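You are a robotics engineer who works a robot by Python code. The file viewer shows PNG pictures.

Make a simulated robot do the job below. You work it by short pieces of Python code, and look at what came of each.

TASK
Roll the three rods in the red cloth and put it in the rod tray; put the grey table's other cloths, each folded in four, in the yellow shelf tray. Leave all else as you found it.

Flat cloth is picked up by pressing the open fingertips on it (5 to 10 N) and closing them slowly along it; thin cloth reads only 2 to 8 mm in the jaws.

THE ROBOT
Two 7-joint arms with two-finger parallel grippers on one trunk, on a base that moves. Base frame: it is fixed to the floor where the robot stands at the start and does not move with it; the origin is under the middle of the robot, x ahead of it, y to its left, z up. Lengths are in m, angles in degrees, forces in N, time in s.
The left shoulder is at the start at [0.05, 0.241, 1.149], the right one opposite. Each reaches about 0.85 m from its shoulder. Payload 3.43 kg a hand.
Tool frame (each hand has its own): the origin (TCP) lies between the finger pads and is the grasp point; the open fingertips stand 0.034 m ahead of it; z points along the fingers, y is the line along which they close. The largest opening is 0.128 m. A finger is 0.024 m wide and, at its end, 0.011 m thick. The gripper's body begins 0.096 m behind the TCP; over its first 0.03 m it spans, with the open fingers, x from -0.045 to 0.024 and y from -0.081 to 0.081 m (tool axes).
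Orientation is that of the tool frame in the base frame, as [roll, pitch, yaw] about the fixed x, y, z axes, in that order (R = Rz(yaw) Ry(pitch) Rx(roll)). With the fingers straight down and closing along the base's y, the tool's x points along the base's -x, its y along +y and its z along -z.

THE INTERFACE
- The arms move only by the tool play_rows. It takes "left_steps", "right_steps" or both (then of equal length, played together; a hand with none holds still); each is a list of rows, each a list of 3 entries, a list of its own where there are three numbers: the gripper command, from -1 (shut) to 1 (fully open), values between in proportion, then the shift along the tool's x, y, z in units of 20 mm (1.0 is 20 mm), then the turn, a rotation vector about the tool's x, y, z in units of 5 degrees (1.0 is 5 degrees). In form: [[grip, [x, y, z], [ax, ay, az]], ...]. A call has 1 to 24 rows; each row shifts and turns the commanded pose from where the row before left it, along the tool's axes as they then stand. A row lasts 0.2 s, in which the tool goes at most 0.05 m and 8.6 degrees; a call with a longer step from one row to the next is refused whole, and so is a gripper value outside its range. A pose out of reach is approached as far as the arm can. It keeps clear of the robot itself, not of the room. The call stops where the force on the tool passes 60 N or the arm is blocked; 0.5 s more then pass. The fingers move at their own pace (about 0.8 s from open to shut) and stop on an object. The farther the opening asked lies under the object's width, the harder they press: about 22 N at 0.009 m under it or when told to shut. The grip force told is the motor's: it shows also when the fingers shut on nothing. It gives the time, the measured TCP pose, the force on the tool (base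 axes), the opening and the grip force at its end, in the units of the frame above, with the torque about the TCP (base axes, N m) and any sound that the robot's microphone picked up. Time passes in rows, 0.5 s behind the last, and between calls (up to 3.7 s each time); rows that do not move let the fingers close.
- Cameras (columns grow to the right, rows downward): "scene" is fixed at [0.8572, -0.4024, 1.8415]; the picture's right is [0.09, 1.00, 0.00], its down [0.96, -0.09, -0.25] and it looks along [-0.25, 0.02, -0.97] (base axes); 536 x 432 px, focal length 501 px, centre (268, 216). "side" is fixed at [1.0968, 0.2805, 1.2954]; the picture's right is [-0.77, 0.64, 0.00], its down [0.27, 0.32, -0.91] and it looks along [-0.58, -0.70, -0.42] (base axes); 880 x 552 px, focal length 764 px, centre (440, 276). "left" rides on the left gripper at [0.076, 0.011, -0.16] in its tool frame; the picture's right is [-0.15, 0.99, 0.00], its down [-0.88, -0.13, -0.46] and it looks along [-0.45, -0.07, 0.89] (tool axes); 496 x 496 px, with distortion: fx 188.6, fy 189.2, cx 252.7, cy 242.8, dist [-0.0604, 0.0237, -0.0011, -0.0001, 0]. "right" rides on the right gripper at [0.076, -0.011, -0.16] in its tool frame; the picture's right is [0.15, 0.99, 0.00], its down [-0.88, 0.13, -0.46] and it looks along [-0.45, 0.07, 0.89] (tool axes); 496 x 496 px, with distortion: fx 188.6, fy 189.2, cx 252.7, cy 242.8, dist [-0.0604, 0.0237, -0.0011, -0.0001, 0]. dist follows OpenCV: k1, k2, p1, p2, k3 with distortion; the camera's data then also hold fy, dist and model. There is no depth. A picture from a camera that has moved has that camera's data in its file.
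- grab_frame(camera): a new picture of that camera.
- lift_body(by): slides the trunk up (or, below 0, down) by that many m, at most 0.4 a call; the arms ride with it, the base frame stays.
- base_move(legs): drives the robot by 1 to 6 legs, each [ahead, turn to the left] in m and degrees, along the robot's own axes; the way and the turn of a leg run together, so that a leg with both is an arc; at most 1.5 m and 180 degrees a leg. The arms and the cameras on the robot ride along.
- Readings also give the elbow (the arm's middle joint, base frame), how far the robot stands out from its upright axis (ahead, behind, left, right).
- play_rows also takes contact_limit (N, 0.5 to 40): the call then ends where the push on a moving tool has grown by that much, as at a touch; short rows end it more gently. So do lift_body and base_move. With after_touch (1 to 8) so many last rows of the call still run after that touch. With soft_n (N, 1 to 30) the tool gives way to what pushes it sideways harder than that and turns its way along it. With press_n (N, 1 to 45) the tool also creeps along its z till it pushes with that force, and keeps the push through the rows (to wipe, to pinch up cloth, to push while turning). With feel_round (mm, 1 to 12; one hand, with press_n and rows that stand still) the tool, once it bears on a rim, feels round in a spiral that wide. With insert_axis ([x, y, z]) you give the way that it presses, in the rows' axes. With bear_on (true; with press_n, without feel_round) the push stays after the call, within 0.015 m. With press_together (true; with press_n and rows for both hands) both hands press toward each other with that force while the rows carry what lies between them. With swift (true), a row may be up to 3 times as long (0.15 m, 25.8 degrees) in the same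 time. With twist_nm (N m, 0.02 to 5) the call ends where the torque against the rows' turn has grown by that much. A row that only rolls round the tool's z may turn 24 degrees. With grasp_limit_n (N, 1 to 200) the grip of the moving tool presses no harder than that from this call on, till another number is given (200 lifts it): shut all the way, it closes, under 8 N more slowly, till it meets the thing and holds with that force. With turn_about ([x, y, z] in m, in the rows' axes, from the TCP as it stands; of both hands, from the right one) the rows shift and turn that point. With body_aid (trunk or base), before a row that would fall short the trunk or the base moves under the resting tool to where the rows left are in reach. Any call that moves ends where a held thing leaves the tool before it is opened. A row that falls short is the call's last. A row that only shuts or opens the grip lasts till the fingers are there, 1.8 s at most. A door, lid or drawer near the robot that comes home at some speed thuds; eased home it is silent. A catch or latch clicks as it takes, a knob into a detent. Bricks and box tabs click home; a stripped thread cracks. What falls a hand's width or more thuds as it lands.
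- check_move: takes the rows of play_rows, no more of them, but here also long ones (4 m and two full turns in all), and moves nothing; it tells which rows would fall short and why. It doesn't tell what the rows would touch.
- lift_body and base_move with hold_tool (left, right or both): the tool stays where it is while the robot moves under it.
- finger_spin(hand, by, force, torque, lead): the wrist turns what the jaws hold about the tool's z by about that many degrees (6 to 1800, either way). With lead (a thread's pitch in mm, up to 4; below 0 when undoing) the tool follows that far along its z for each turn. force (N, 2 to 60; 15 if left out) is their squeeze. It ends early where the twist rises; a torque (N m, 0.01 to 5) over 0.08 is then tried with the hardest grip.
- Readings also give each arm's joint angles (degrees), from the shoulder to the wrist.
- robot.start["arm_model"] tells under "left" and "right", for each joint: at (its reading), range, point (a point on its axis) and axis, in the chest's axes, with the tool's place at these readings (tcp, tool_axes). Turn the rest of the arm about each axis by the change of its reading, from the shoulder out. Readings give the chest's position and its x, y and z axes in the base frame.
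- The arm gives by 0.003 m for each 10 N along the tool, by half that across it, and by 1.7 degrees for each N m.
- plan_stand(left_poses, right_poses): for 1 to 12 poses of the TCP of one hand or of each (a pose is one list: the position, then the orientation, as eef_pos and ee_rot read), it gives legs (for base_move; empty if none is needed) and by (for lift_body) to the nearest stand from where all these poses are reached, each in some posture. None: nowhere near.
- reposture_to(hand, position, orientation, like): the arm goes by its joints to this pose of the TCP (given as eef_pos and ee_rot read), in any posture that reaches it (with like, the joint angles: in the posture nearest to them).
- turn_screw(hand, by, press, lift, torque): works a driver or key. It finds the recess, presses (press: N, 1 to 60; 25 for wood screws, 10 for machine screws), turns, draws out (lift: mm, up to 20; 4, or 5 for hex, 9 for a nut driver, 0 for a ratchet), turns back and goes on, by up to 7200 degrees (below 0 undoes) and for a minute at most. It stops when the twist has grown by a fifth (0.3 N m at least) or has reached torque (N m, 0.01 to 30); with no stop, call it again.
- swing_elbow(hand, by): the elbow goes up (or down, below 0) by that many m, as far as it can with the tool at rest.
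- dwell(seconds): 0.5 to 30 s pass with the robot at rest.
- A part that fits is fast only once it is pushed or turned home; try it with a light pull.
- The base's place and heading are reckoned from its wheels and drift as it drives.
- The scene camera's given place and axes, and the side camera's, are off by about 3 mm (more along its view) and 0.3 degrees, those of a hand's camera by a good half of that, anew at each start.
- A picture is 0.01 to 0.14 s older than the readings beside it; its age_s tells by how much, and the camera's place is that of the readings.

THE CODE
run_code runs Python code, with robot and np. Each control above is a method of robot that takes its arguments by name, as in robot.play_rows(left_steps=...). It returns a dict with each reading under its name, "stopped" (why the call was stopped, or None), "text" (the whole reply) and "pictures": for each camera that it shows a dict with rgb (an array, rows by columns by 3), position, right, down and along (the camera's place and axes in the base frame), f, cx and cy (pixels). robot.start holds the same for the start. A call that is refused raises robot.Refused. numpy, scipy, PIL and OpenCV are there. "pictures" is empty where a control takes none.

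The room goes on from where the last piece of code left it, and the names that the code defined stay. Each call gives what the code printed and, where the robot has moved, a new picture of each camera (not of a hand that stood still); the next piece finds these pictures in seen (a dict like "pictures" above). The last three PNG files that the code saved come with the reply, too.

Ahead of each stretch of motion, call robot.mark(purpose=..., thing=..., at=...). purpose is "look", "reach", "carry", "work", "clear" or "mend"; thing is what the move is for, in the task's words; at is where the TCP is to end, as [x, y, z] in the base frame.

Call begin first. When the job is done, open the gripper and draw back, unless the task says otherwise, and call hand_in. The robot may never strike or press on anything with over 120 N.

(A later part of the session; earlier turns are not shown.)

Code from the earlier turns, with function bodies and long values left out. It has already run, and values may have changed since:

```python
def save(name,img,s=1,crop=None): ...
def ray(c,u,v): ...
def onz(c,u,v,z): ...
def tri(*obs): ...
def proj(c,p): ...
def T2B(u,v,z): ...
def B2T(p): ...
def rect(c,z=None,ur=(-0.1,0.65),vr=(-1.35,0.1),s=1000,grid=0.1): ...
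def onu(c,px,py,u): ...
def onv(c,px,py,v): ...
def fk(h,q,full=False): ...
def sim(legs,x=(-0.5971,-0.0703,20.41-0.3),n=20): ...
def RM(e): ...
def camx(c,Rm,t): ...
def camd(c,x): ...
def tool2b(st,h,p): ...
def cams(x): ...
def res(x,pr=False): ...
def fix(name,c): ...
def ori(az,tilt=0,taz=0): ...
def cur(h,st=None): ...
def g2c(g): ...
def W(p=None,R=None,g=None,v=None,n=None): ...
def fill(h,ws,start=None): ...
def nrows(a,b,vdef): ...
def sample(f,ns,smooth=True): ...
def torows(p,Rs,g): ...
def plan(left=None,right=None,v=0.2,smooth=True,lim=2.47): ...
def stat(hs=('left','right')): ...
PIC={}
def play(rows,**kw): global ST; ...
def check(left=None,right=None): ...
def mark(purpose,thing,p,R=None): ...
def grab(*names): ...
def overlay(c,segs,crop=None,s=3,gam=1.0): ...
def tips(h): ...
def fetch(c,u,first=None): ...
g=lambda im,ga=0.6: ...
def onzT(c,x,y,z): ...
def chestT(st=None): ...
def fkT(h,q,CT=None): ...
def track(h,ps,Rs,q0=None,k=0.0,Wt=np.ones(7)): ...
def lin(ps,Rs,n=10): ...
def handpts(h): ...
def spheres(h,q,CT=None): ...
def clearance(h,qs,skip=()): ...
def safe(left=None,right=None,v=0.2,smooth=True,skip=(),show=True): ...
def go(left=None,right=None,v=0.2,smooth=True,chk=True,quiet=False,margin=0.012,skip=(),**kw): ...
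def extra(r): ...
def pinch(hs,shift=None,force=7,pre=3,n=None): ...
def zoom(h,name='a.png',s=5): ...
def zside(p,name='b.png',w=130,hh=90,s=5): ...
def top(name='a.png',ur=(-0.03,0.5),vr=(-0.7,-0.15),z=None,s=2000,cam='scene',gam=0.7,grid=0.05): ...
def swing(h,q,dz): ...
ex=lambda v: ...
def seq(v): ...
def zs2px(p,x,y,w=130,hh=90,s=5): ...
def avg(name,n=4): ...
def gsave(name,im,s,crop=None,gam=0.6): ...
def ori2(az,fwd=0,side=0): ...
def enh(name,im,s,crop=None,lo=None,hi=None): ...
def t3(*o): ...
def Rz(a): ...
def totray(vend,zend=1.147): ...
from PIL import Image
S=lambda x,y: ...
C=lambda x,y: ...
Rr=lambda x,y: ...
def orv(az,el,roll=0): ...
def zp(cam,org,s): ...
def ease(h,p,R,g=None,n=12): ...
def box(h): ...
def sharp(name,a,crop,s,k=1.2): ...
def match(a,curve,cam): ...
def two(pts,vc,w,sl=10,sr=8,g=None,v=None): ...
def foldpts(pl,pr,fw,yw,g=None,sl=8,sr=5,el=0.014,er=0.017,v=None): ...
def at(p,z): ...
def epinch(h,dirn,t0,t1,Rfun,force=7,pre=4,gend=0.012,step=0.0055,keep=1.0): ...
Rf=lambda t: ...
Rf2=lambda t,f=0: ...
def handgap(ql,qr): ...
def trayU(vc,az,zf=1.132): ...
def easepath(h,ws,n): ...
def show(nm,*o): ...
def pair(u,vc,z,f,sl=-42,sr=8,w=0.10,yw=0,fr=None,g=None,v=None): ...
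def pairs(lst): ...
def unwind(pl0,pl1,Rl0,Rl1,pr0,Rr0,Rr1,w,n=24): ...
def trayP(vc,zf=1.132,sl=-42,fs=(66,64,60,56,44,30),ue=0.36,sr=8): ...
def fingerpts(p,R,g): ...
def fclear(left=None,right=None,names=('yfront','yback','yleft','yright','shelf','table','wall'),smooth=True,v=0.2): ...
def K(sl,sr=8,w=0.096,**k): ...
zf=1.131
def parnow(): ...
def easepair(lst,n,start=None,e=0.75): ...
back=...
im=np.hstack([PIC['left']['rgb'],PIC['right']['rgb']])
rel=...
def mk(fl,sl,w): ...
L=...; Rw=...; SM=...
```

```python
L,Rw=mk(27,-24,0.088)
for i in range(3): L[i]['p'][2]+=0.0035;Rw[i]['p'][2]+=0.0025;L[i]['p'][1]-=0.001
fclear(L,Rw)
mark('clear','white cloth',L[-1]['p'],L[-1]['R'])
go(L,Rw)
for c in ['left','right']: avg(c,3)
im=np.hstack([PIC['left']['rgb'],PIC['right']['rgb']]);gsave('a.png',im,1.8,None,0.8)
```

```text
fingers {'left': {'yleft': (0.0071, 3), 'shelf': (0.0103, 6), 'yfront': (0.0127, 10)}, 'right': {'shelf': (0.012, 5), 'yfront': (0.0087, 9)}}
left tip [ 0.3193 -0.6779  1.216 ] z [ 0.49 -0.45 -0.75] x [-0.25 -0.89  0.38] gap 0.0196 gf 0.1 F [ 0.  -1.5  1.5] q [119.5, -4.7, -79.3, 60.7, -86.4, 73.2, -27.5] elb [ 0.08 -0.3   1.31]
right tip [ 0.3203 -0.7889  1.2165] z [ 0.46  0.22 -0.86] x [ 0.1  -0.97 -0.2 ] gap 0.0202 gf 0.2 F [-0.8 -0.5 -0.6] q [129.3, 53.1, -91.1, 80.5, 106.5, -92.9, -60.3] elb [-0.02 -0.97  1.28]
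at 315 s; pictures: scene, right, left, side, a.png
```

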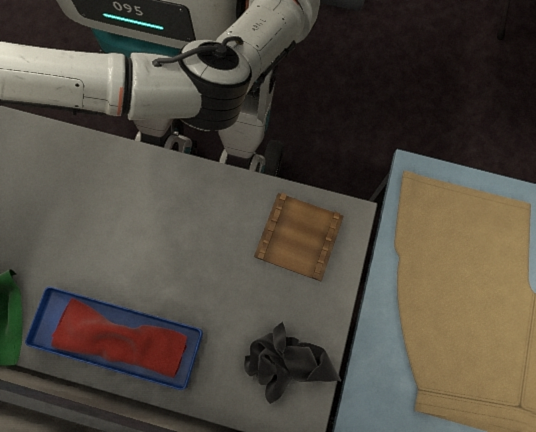

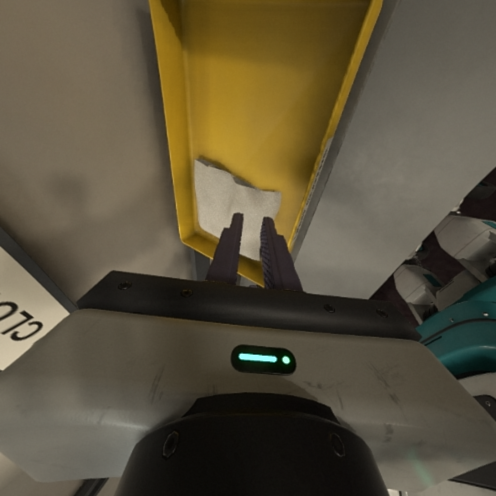

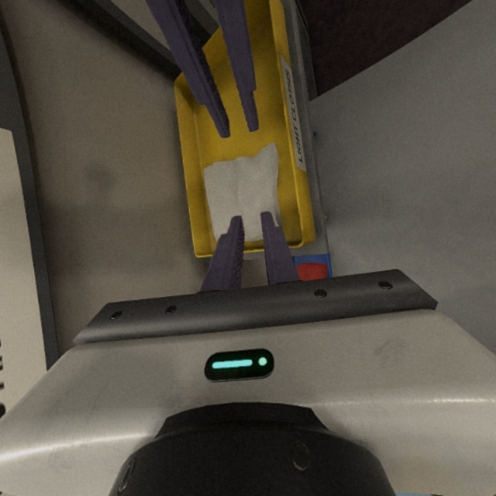

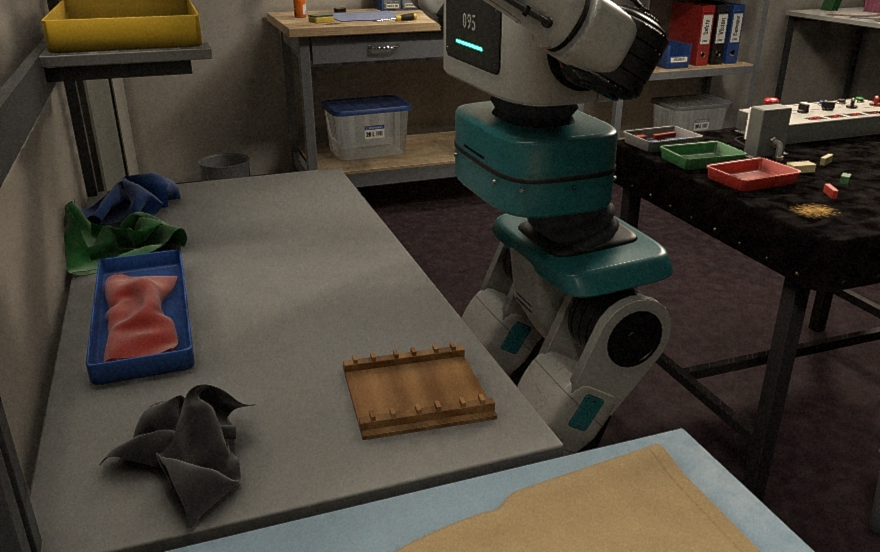

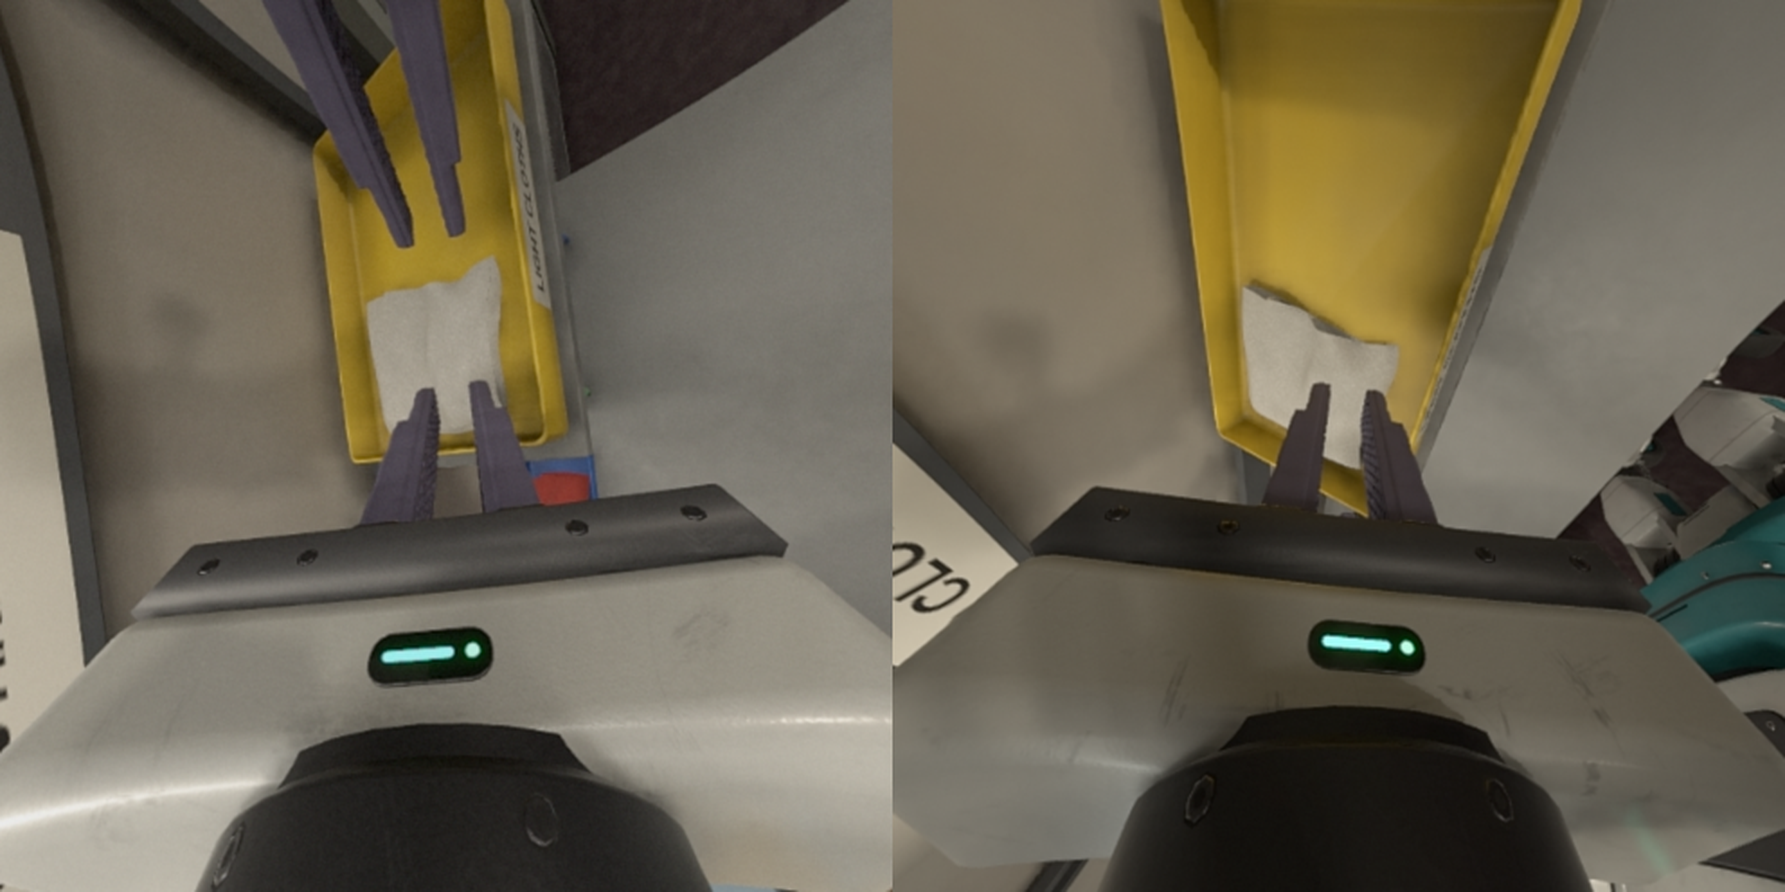

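```python
a=rect(PIC['left'],z=1.139,ur=(0.25,0.53),vr=(-1.0,-0.62),s=2000,grid=0.05);b=rect(PIC['right'],z=1.139,ur=(0.25,0.53),vr=(-1.0,-0.62),s=2000,grid=0.05)
gsave('a.png',np.hstack([a,b]),1,None,0.8)
avg('scene',8);avg('side',8)
gsave('b.png',PIC['scene']['rgb'],8,(230,310,355,415),0.5)
gsave('c.png',PIC['side']['rgb'],6,(90,370,270,540),0.5)
```

```text
at 315 s; pictures: a.png, b.png, c.png
```

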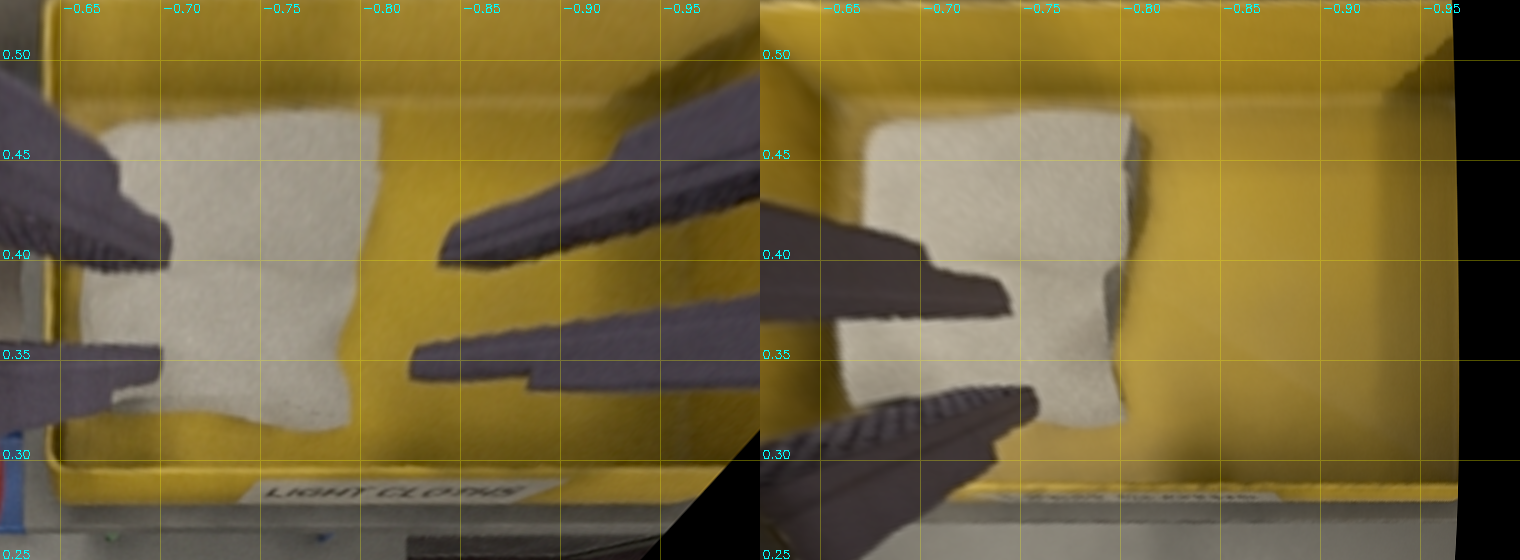

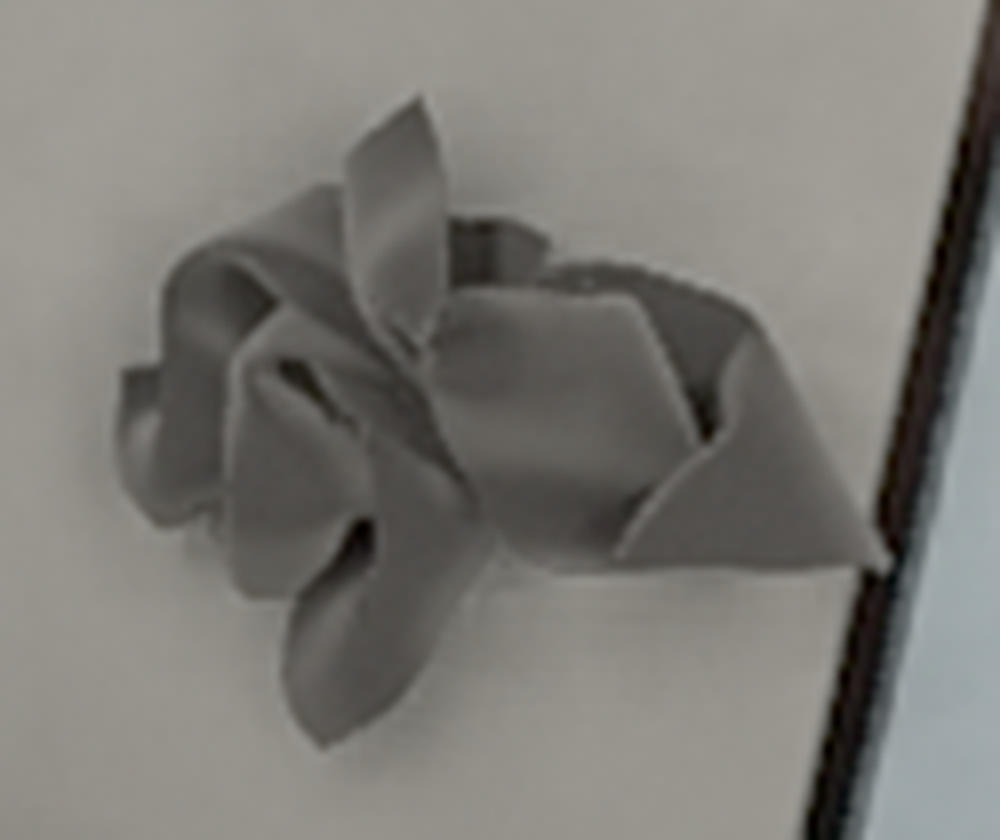

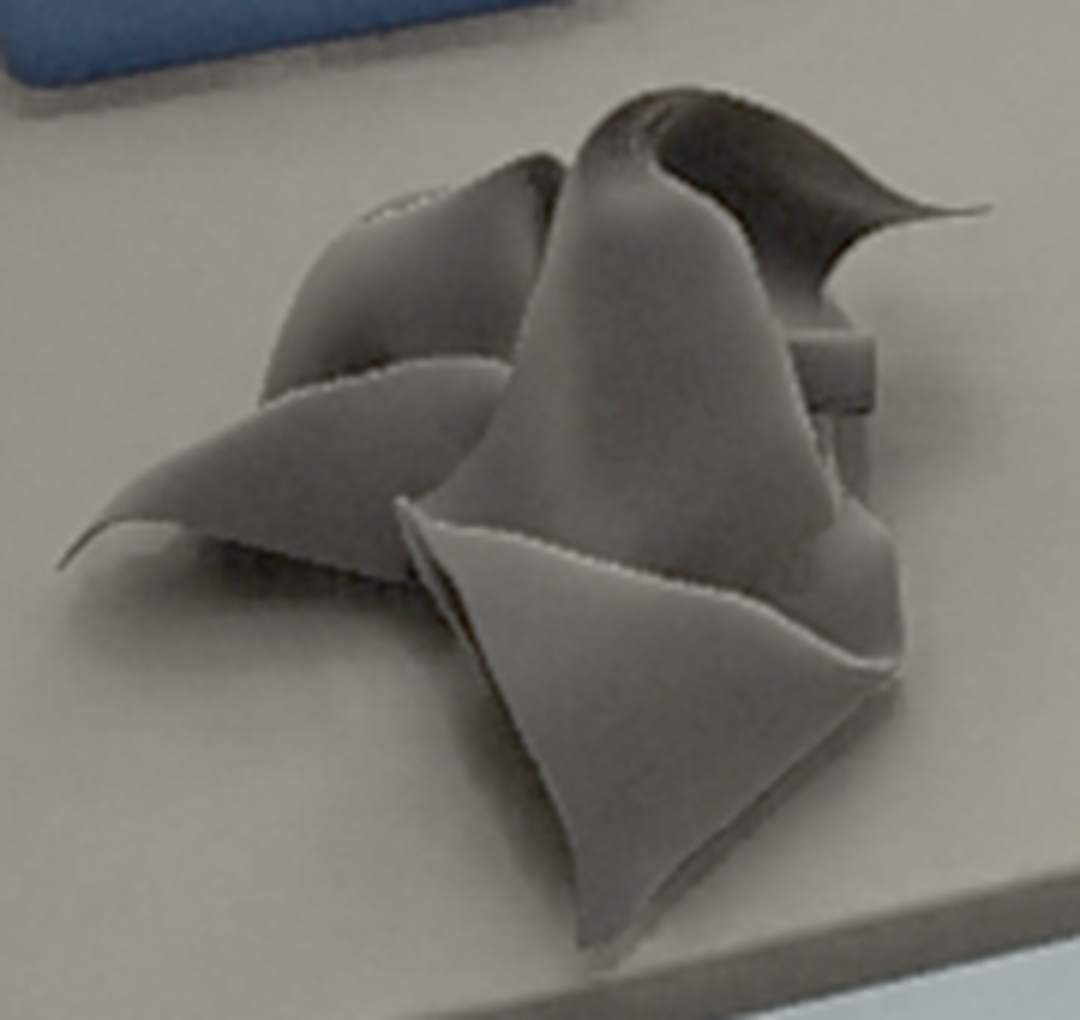

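```python
S=zp('scene',(230,310),8);D=zp('side',(90,370),6)
print('tip',t3(S(420,95),D(990,208)))
re=[(420,95),(437,150),(445,200),(447,280),(437,330),(420,350)]
le=[(420,95),(380,130),(347,160),(343,230),(355,290),(380,330),(410,352)]
for p in [(920,203),(860,175),(790,120),(690,88)]:
    print('upper',p,match(D(*p),re,S),match(D(*p),le,S))
for p in [(900,218),(850,245),(825,285)]:
    print('lower',p,match(D(*p),re,S),match(D(*p),le,S))
print('B',t3(S(325,748),D(62,570)),'C',t3(S(888,565),D(585,948)))
print('peak',t3(S(618,555),D(402,500)))
```

```text
tip (array([ 0.2998, -0.1329,  0.828 ]), np.float64(0.0006))
upper (920, 203) (array([ 0.3114, -0.1263,  0.8361]), np.float64(0.0001), array([435., 145.])) (array([ 0.3105, -0.1396,  0.8274]), np.float64(0.0002), array([384., 127.]))
upper (860, 175) (array([ 0.3208, -0.1223,  0.8465]), np.float64(0.0001), array([443., 186.])) (array([ 0.3199, -0.1457,  0.8315]), np.float64(0.0002), array([350., 157.]))
upper (790, 120) (array([ 0.3308, -0.1196,  0.8617]), np.float64(0.0001), array([446., 229.])) (array([ 0.3309, -0.1442,  0.8464]), np.float64(0.0003), array([344., 205.]))
upper (690, 88) (array([ 0.3461, -0.1165,  0.8733]), np.float64(0.0001), array([443., 298.])) (array([ 0.3464, -0.1385,  0.8599]), np.float64(0.0001), array([352., 274.]))
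lower (900, 218) (array([ 0.3147, -0.1247,  0.8348]), np.float64(0.0002), array([438., 159.])) (array([ 0.3144, -0.1424,  0.8232]), np.float64(0.0), array([368., 141.]))
lower (850, 245) (array([ 0.3237, -0.1206,  0.8339]), np.float64(0.0002), array([445., 200.])) (array([ 0.3233, -0.1456,  0.8175]), np.float64(0.0001), array([346., 173.]))
lower (825, 285) (array([ 0.3287, -0.119 ,  0.8279]), np.float64(0.0003), array([446., 222.])) (array([ 0.3289, -0.1443,  0.8109]), np.float64(0.0002), array([345., 198.]))
B (array([ 0.4561, -0.1148,  0.8035]), np.float64(0.0005)) C (array([0.3782, 0.008 , 0.8058]), np.float64(0.0006))
peak (array([ 0.3947, -0.06  ,  0.8428]), np.float64(0.0023))
at 315 s; pictures: none, as the robot has not moved
```

```python
A0=np.array([0.2998,-0.1329,0.828]);up=np.array([(0.3114,-0.1263,0.8361),(0.3208,-0.1223,0.8465),(0.3308,-0.1196,0.8617),(0.3461,-0.1165,0.8733)]);lo=np.array([(0.3144,-0.1424,0.8232),(0.3233,-0.1456,0.8175),(0.3289,-0.1443,0.8109)])
for p,q in [((450,218),(790,345)),((500,218),(875,335)),((548,240),(873,410)),((500,218),(873,410))]: print(t3(S(*p),D(*q)))
Rg=orv(-22,-36,-18);pg=A0+0.024*Rg[:,2]+0.007*Rg[:,0]
print(pg,Rg.round(2));print(((np.vstack([A0,up,lo])-pg)@Rg).round(3))
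pre=pg-0.055*Rg[:,2]
Rwait=orv(88,-25,180)
L=easepath('left',[W((0.27,-0.58,1.24),ori2(-85,32,-25),0.022),W((0.22,-0.38,1.13),ori2(-60,35,-18),0.028),W(pg-0.14*Rg[:,2]+[0,-0.04,0.03],orv(-27,-42,-5),0.034),W(pre,Rg,0.034)],22)
Rw=easepath('right',[W((0.25,-0.78,1.235),ori2(-90,22,20),0.025),W((0.15,-0.72,1.13),ori2(-90,8,38),0.04),W((0.14,-0.62,0.97),orv(88,-32,180),0.055),W((0.14,-0.60,0.93),Rwait,0.055)],22)
safe(L,Rw,smooth=False);fclear(L,Rw,smooth=False)
rows,SM=plan(L,Rw,smooth=False);print(len(rows['left']));print(robot.check_move(left_steps=rows['left'][:24],right_steps=rows['right'][:24])['text'][:400])
```

```text
(array([ 0.3316, -0.1178,  0.818 ]), np.float64(0.0046))
(array([ 0.323 , -0.1061,  0.8245]), np.float64(0.0008))
(array([ 0.3251, -0.093 ,  0.8186]), np.float64(0.0006))
(array([ 0.3239, -0.1055,  0.8098]), np.float64(0.0004))
[ 0.3222 -0.1396  0.8193] [[ 0.63 -0.19  0.75]
 [ 0.08 -0.95 -0.3 ]
 [ 0.77  0.25 -0.59]]
[[-0.007 -0.    -0.024]
 [ 0.007 -0.006 -0.022]
 [ 0.021 -0.009 -0.022]
 [ 0.04  -0.01  -0.025]
 [ 0.058 -0.013 -0.021]
 [-0.002  0.005 -0.007]
 [-0.001  0.005  0.004]
 [-0.003  0.001  0.011]]
left 28 rows; end q [  80.   91. -107.  114. -114.   11.   31.] elbow [-0.17  0.05  1.14] {}
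right 28 rows; end q [ 73.  77. -93. 119. 146. -42. -84.] elbow [-0.09 -1.03  1.12] {'shelf': (0.054, 18, 'hand')}
fingers {'left': {}, 'right': {}}
28
every row is in reach
at 315 s; pictures: scene, side
```

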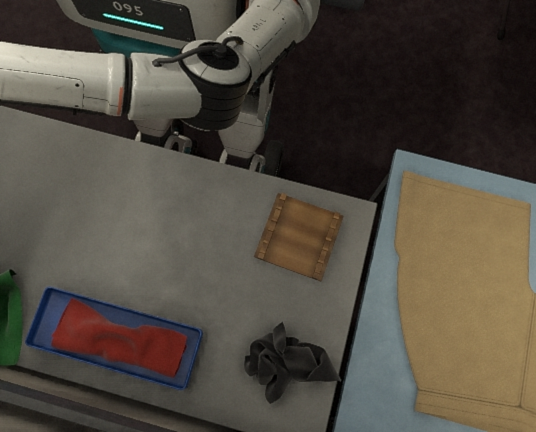

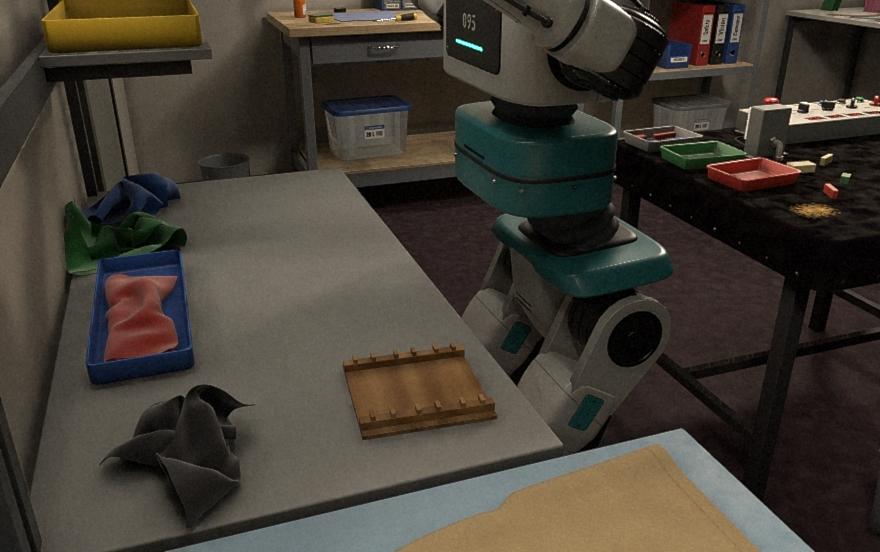

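```python
L=easepath('left',[W((0.27,-0.58,1.24),ori2(-85,32,-25),0.022),W((0.22,-0.38,1.13),ori2(-60,35,-18),0.026),W(pg-0.14*Rg[:,2]+[0,-0.04,0.03],orv(-27,-42,-5),0.03),W(pre,Rg,0.03)],24)
Rw=easepath('right',[W((0.25,-0.78,1.235),ori2(-90,22,20),0.025),W((0.15,-0.72,1.13),ori2(-90,8,38),0.04),W((0.14,-0.62,0.97),orv(88,-32,180),0.055),W((0.14,-0.60,0.93),Rwait,0.055)],24)
mark('reach','black cloth',pre,Rg)
go(L,Rw,smooth=False,swift=True)
avg('left',4);avg('side',3)
def fingers(p,R,g):
    return [[p+R@np.array(a) for a in [(-0.012,s*g/2,-0.034),(-0.012,s*g/2,0),(0.012,s*g/2,0),(0.012,s*g/2,-0.034)]] for s in (-1,1)]
im=overlay(PIC['left'],[[*lo[::-1],A0,*up]],(170,110,340,280),5,0.55);Image.fromarray(im).save('a.png')
im=overlay(PIC['side'],fingers(pg,Rg,0.03),(150,330,370,480),5,0.55);Image.fromarray(im).save('b.png')
```

```text
left tip [ 0.28   -0.1241  0.8496] z [ 0.75 -0.3  -0.59] x [0.63 0.08 0.77] gap 0.0286 gf 0.0 F [-0.2 -0.9  0.6] q [83.1, 90.5, -111.1, 113.7, -114.9, 10.7, 32.8] elb [-0.17  0.05  1.14]
right tip [ 0.1385 -0.5995  0.9311] z [ 0.02  0.91 -0.42] x [-0.02 -0.42 -0.91] gap 0.0552 gf 0.0 F [-2.  -0.4  0.5] q [85.2, 76.3, -105.9, 119.1, 150.4, -40.6, -87.4] elb [-0.08 -1.03  1.14]
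at 320 s; pictures: scene, right, left, side, a.png, b.png
```

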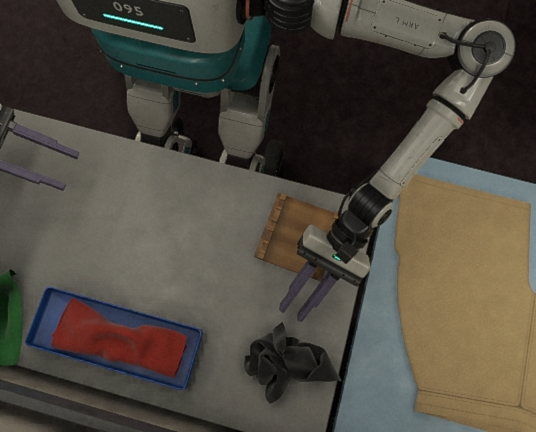

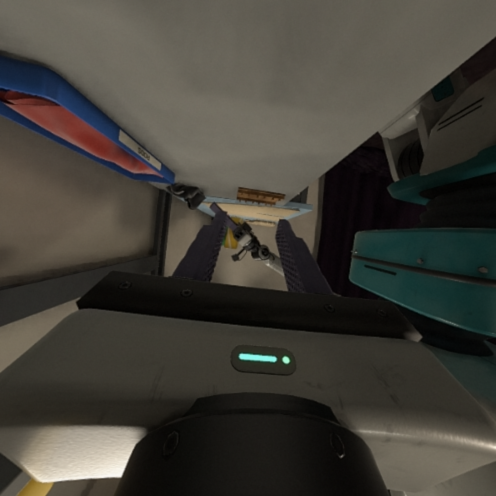

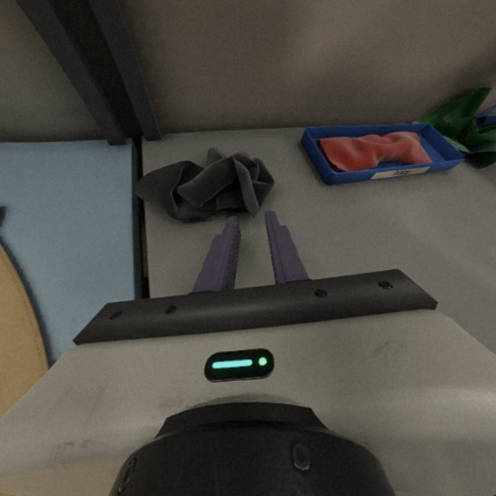

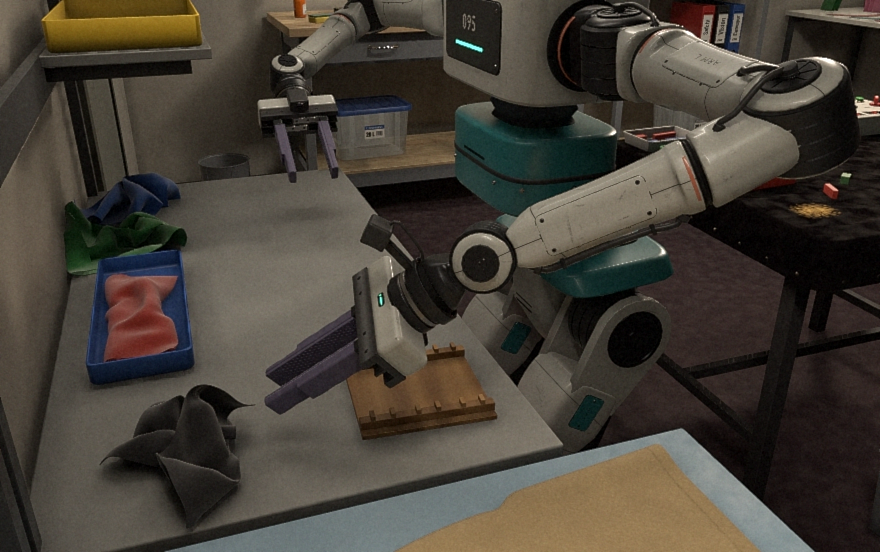

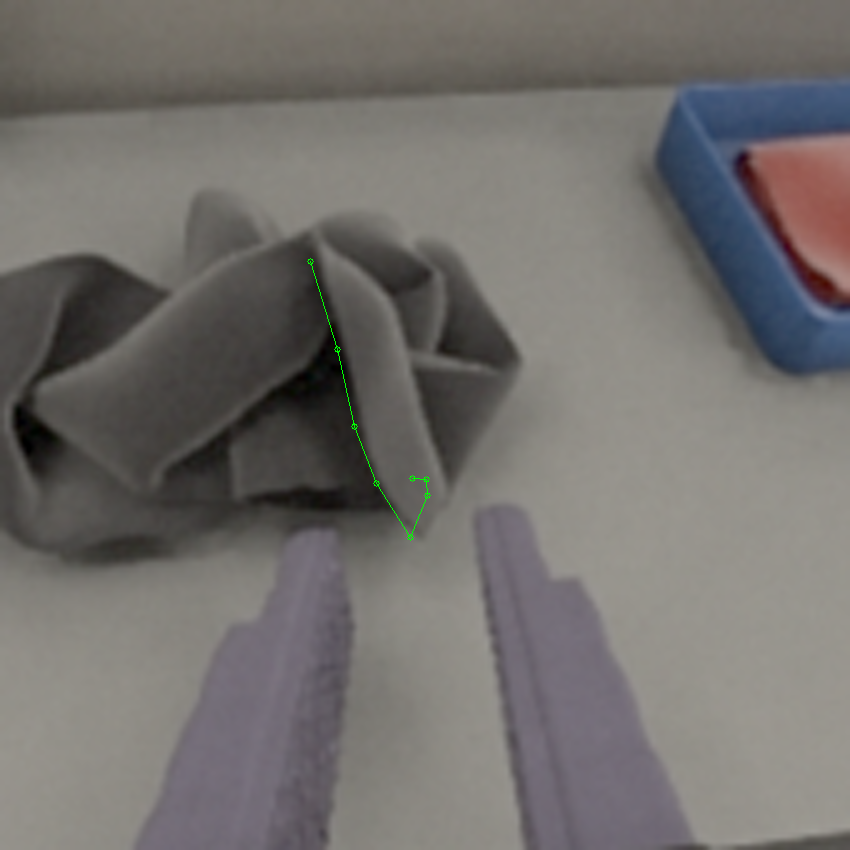

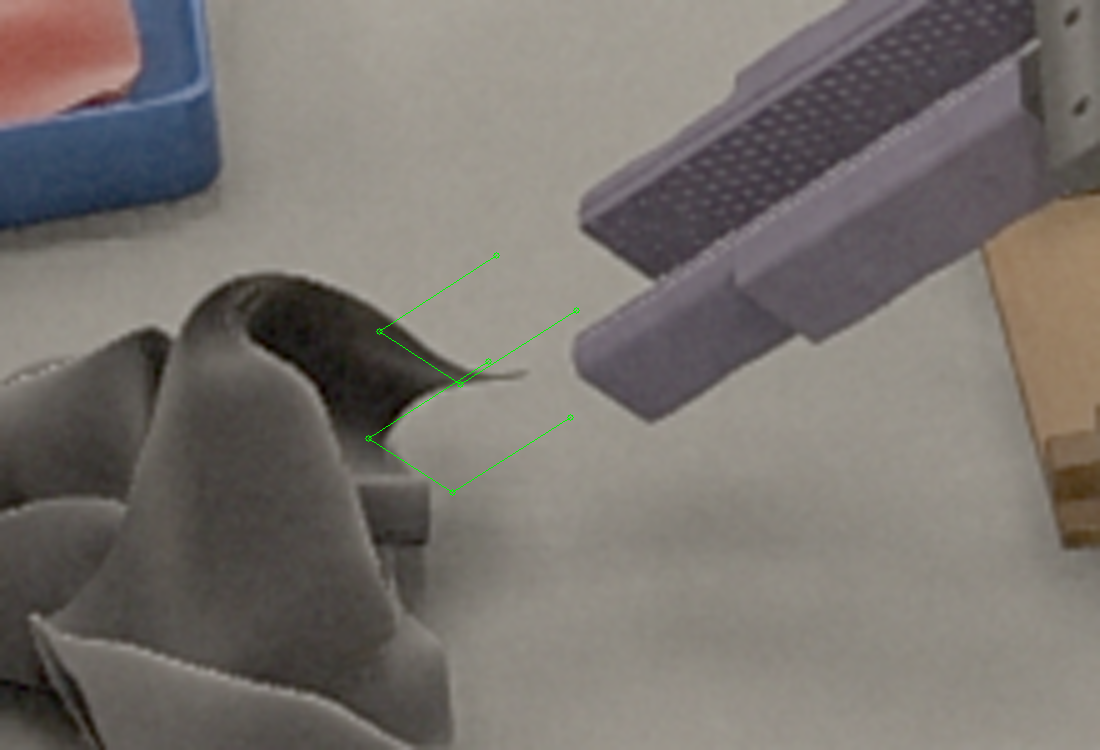

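```python
pg2=pg+0.0015*Rg[:,1]+0.001*Rg[:,2]
mark('reach','black cloth',pg2,Rg)
ws=ease('left',pg2-0.002*Rg[:,2],Rg,0.027,n=5)+[W(pg2,g=0.014,n=2),W(g=0.0,n=1)]
go(ws,smooth=False)
avg('left',3);gsave('a.png',PIC['left']['rgb'],5,(170,110,340,280),0.55)
hang=np.array([0.16,-0.37,1.16]);Rh=ori2(-90,4,-12)
L=easepath('left',[W((0.315,-0.145,0.90),orv(-24,-48,-8)),W((0.30,-0.17,1.04),ori2(-40,24,-14)),W((0.26,-0.25,1.16),ori2(-65,12,-14)),W((0.19,-0.34,1.19),ori2(-85,6,-12)),W(hang,Rh)],24)
safe(L,smooth=False);rows,SM=plan(L,smooth=False);print(len(rows['left']),robot.check_move(left_steps=rows['left'][:24])['text'][:300])
```

```text
left tip [ 0.3227 -0.1415  0.8197] z [ 0.75 -0.31 -0.59] x [0.64 0.08 0.77] gap 0.002 gf 22.2 F [-1.3  0.3 -0.1] q [75.8, 79.8, -106.7, 105.3, -133.7, 9.0, 53.4] elb [-0.12  0.05  1.13]
left 24 rows; end q [124.  39. -82.  98. -56. 101. -23.] elbow [ 0.02 -0.07  1.29] {}
24 every row is in reach
at 323 s; pictures: scene, left, side, a.png
```

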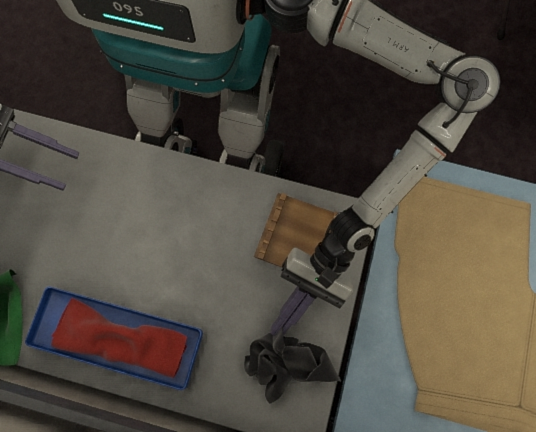

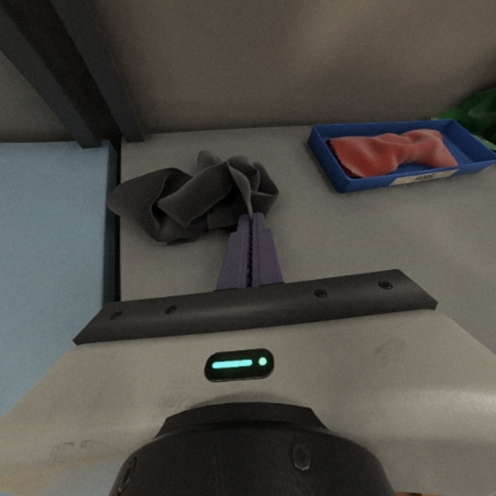

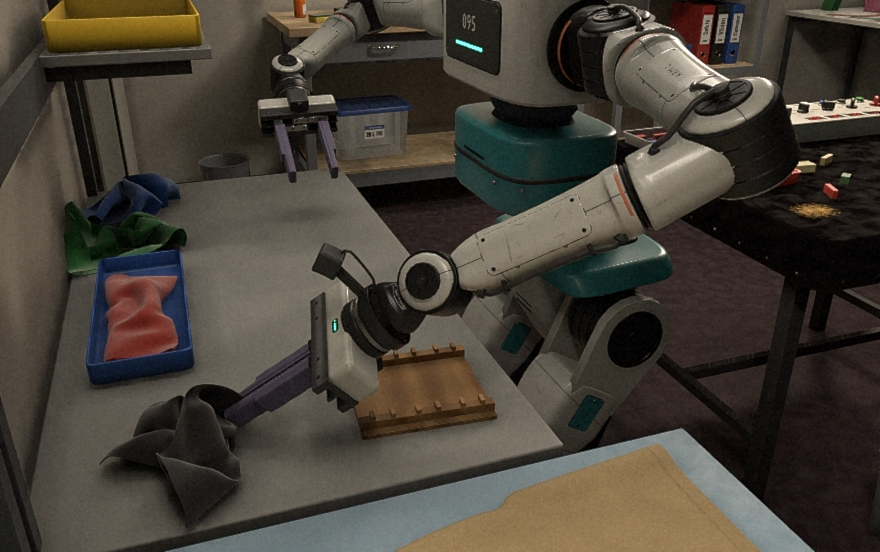

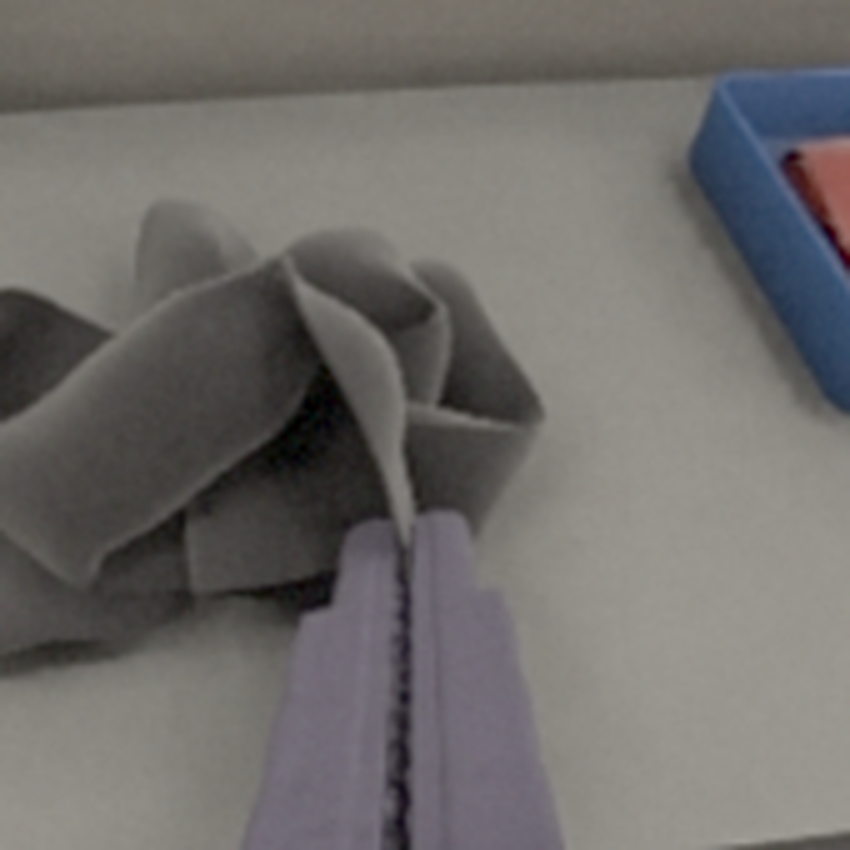

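```python
mark('carry','black cloth',hang,Rh)
go(L,smooth=False)
robot.dwell(seconds=1.5)
for c in ['left','right','scene','side']: avg(c,3)
gsave('a.png',PIC['right']['rgb'],4,(140,100,380,330),0.55)
gsave('b.png',PIC['side']['rgb'],3,(200,0,480,380),0.55)
gsave('c.png',PIC['left']['rgb'],5,(160,110,350,300),0.55)
```

```text
left tip [ 0.1585 -0.3715  1.1583] z [ 0.07 -0.21 -0.98] x [-0.01 -0.98  0.21] gap 0.002 gf 22.4 F [-0.7 -0.1  0.3] q [131.5, 39.9, -91.9, 99.1, -52.0, 95.7, -26.1] elb [ 0.   -0.07  1.32]
at 331 s; pictures: scene, left, side, a.png, b.png, c.png
```

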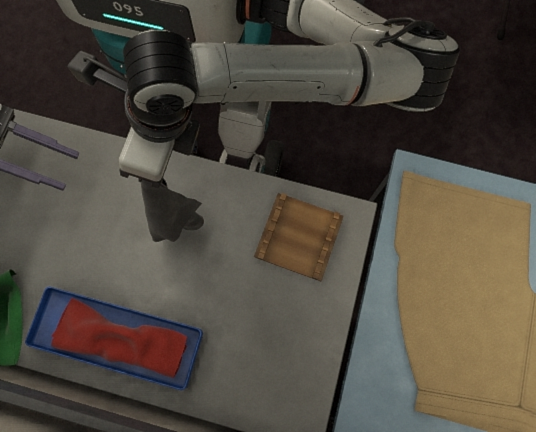

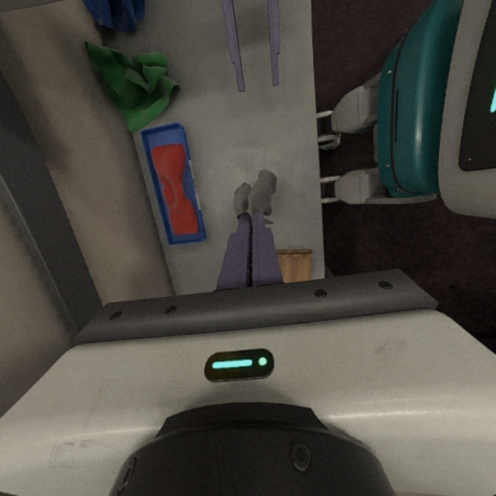

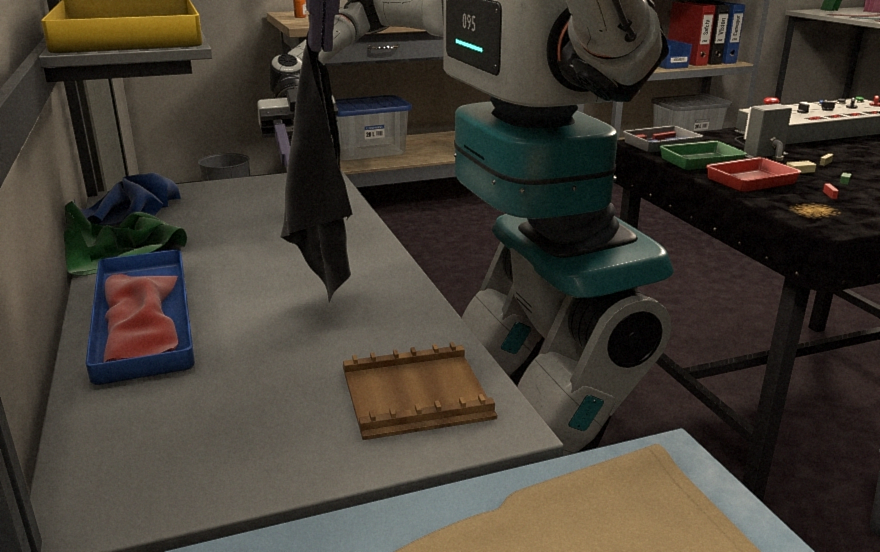

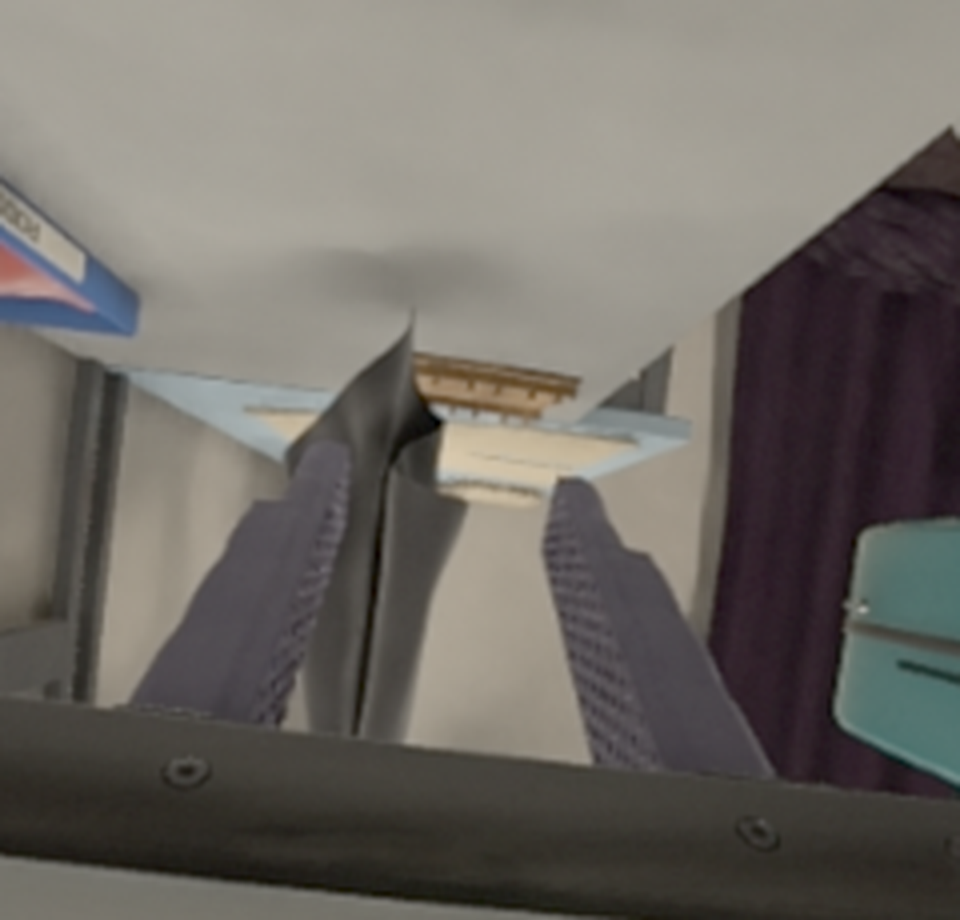

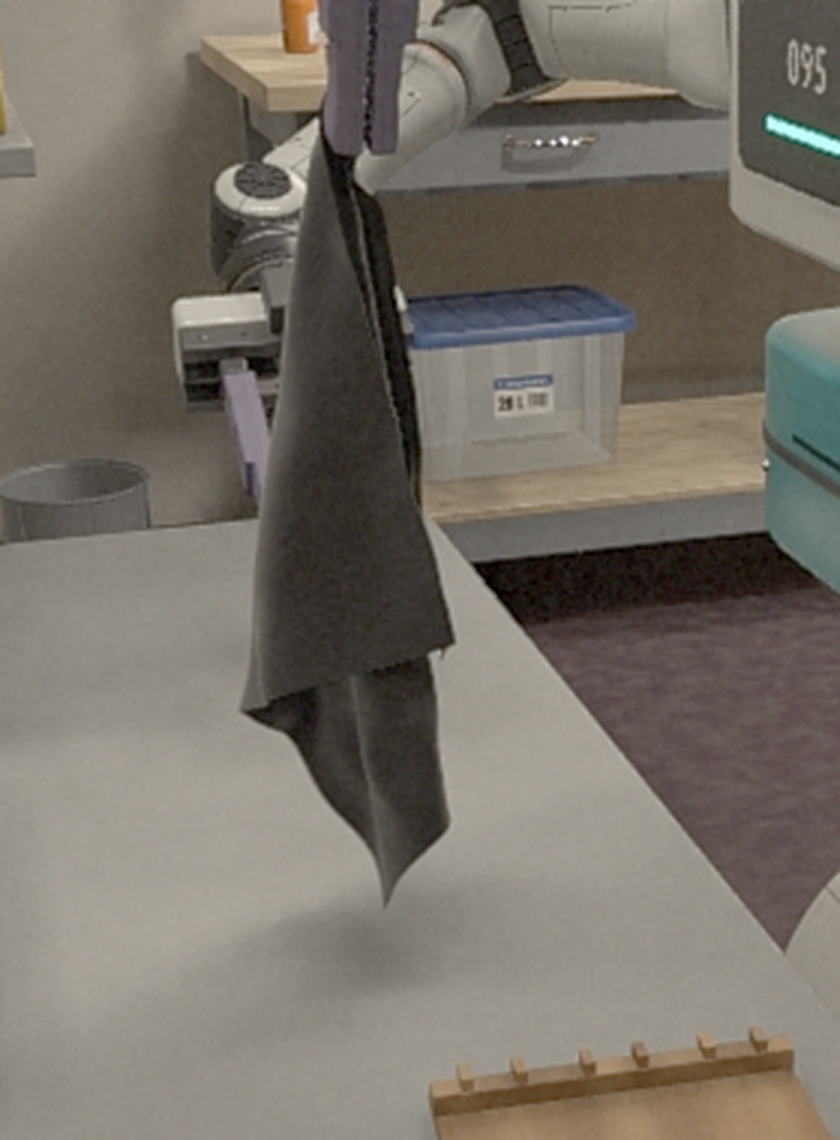

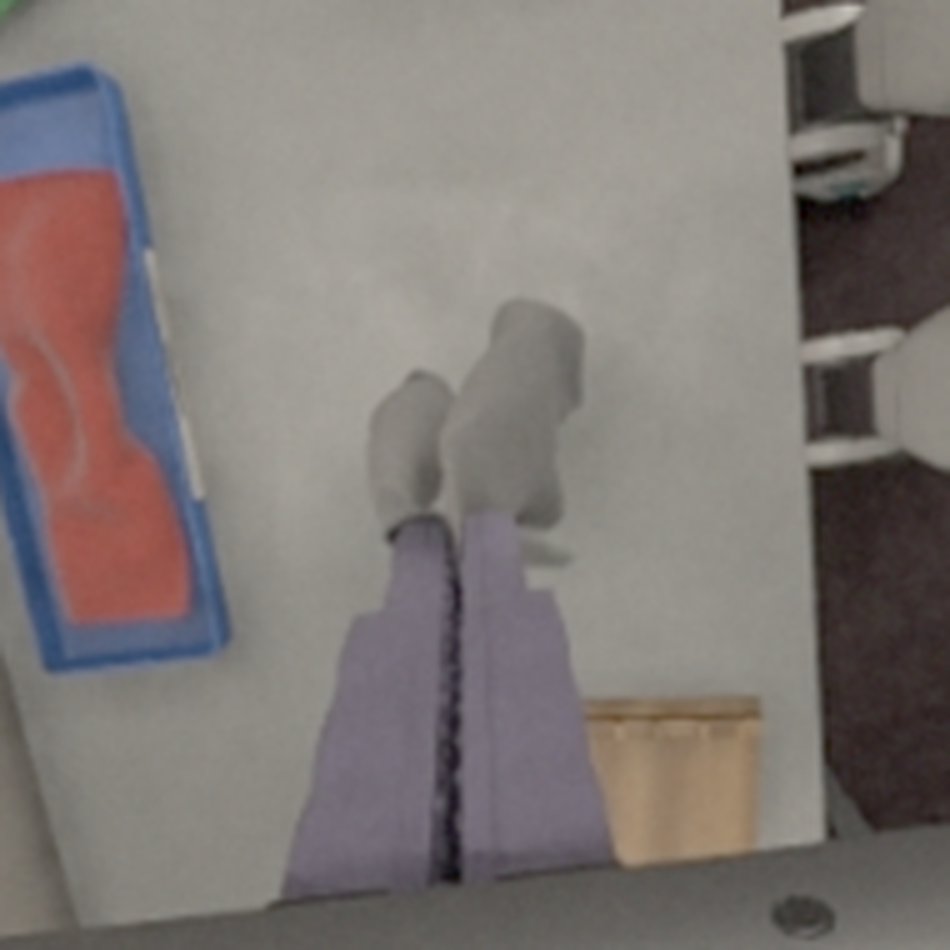

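```python
for c in ['left','right','scene','side']: avg(c,6)
sharp('a.png',PIC['scene']['rgb']**0.6,(125,160,225,260),9)
sharp('b.png',PIC['side']['rgb']**0.5,(265,130,375,310),6)
sharp('c.png',PIC['right']['rgb']**0.6,(195,165,285,290),8)
```

```text
at 331 s; pictures: a.png, b.png, c.png
```

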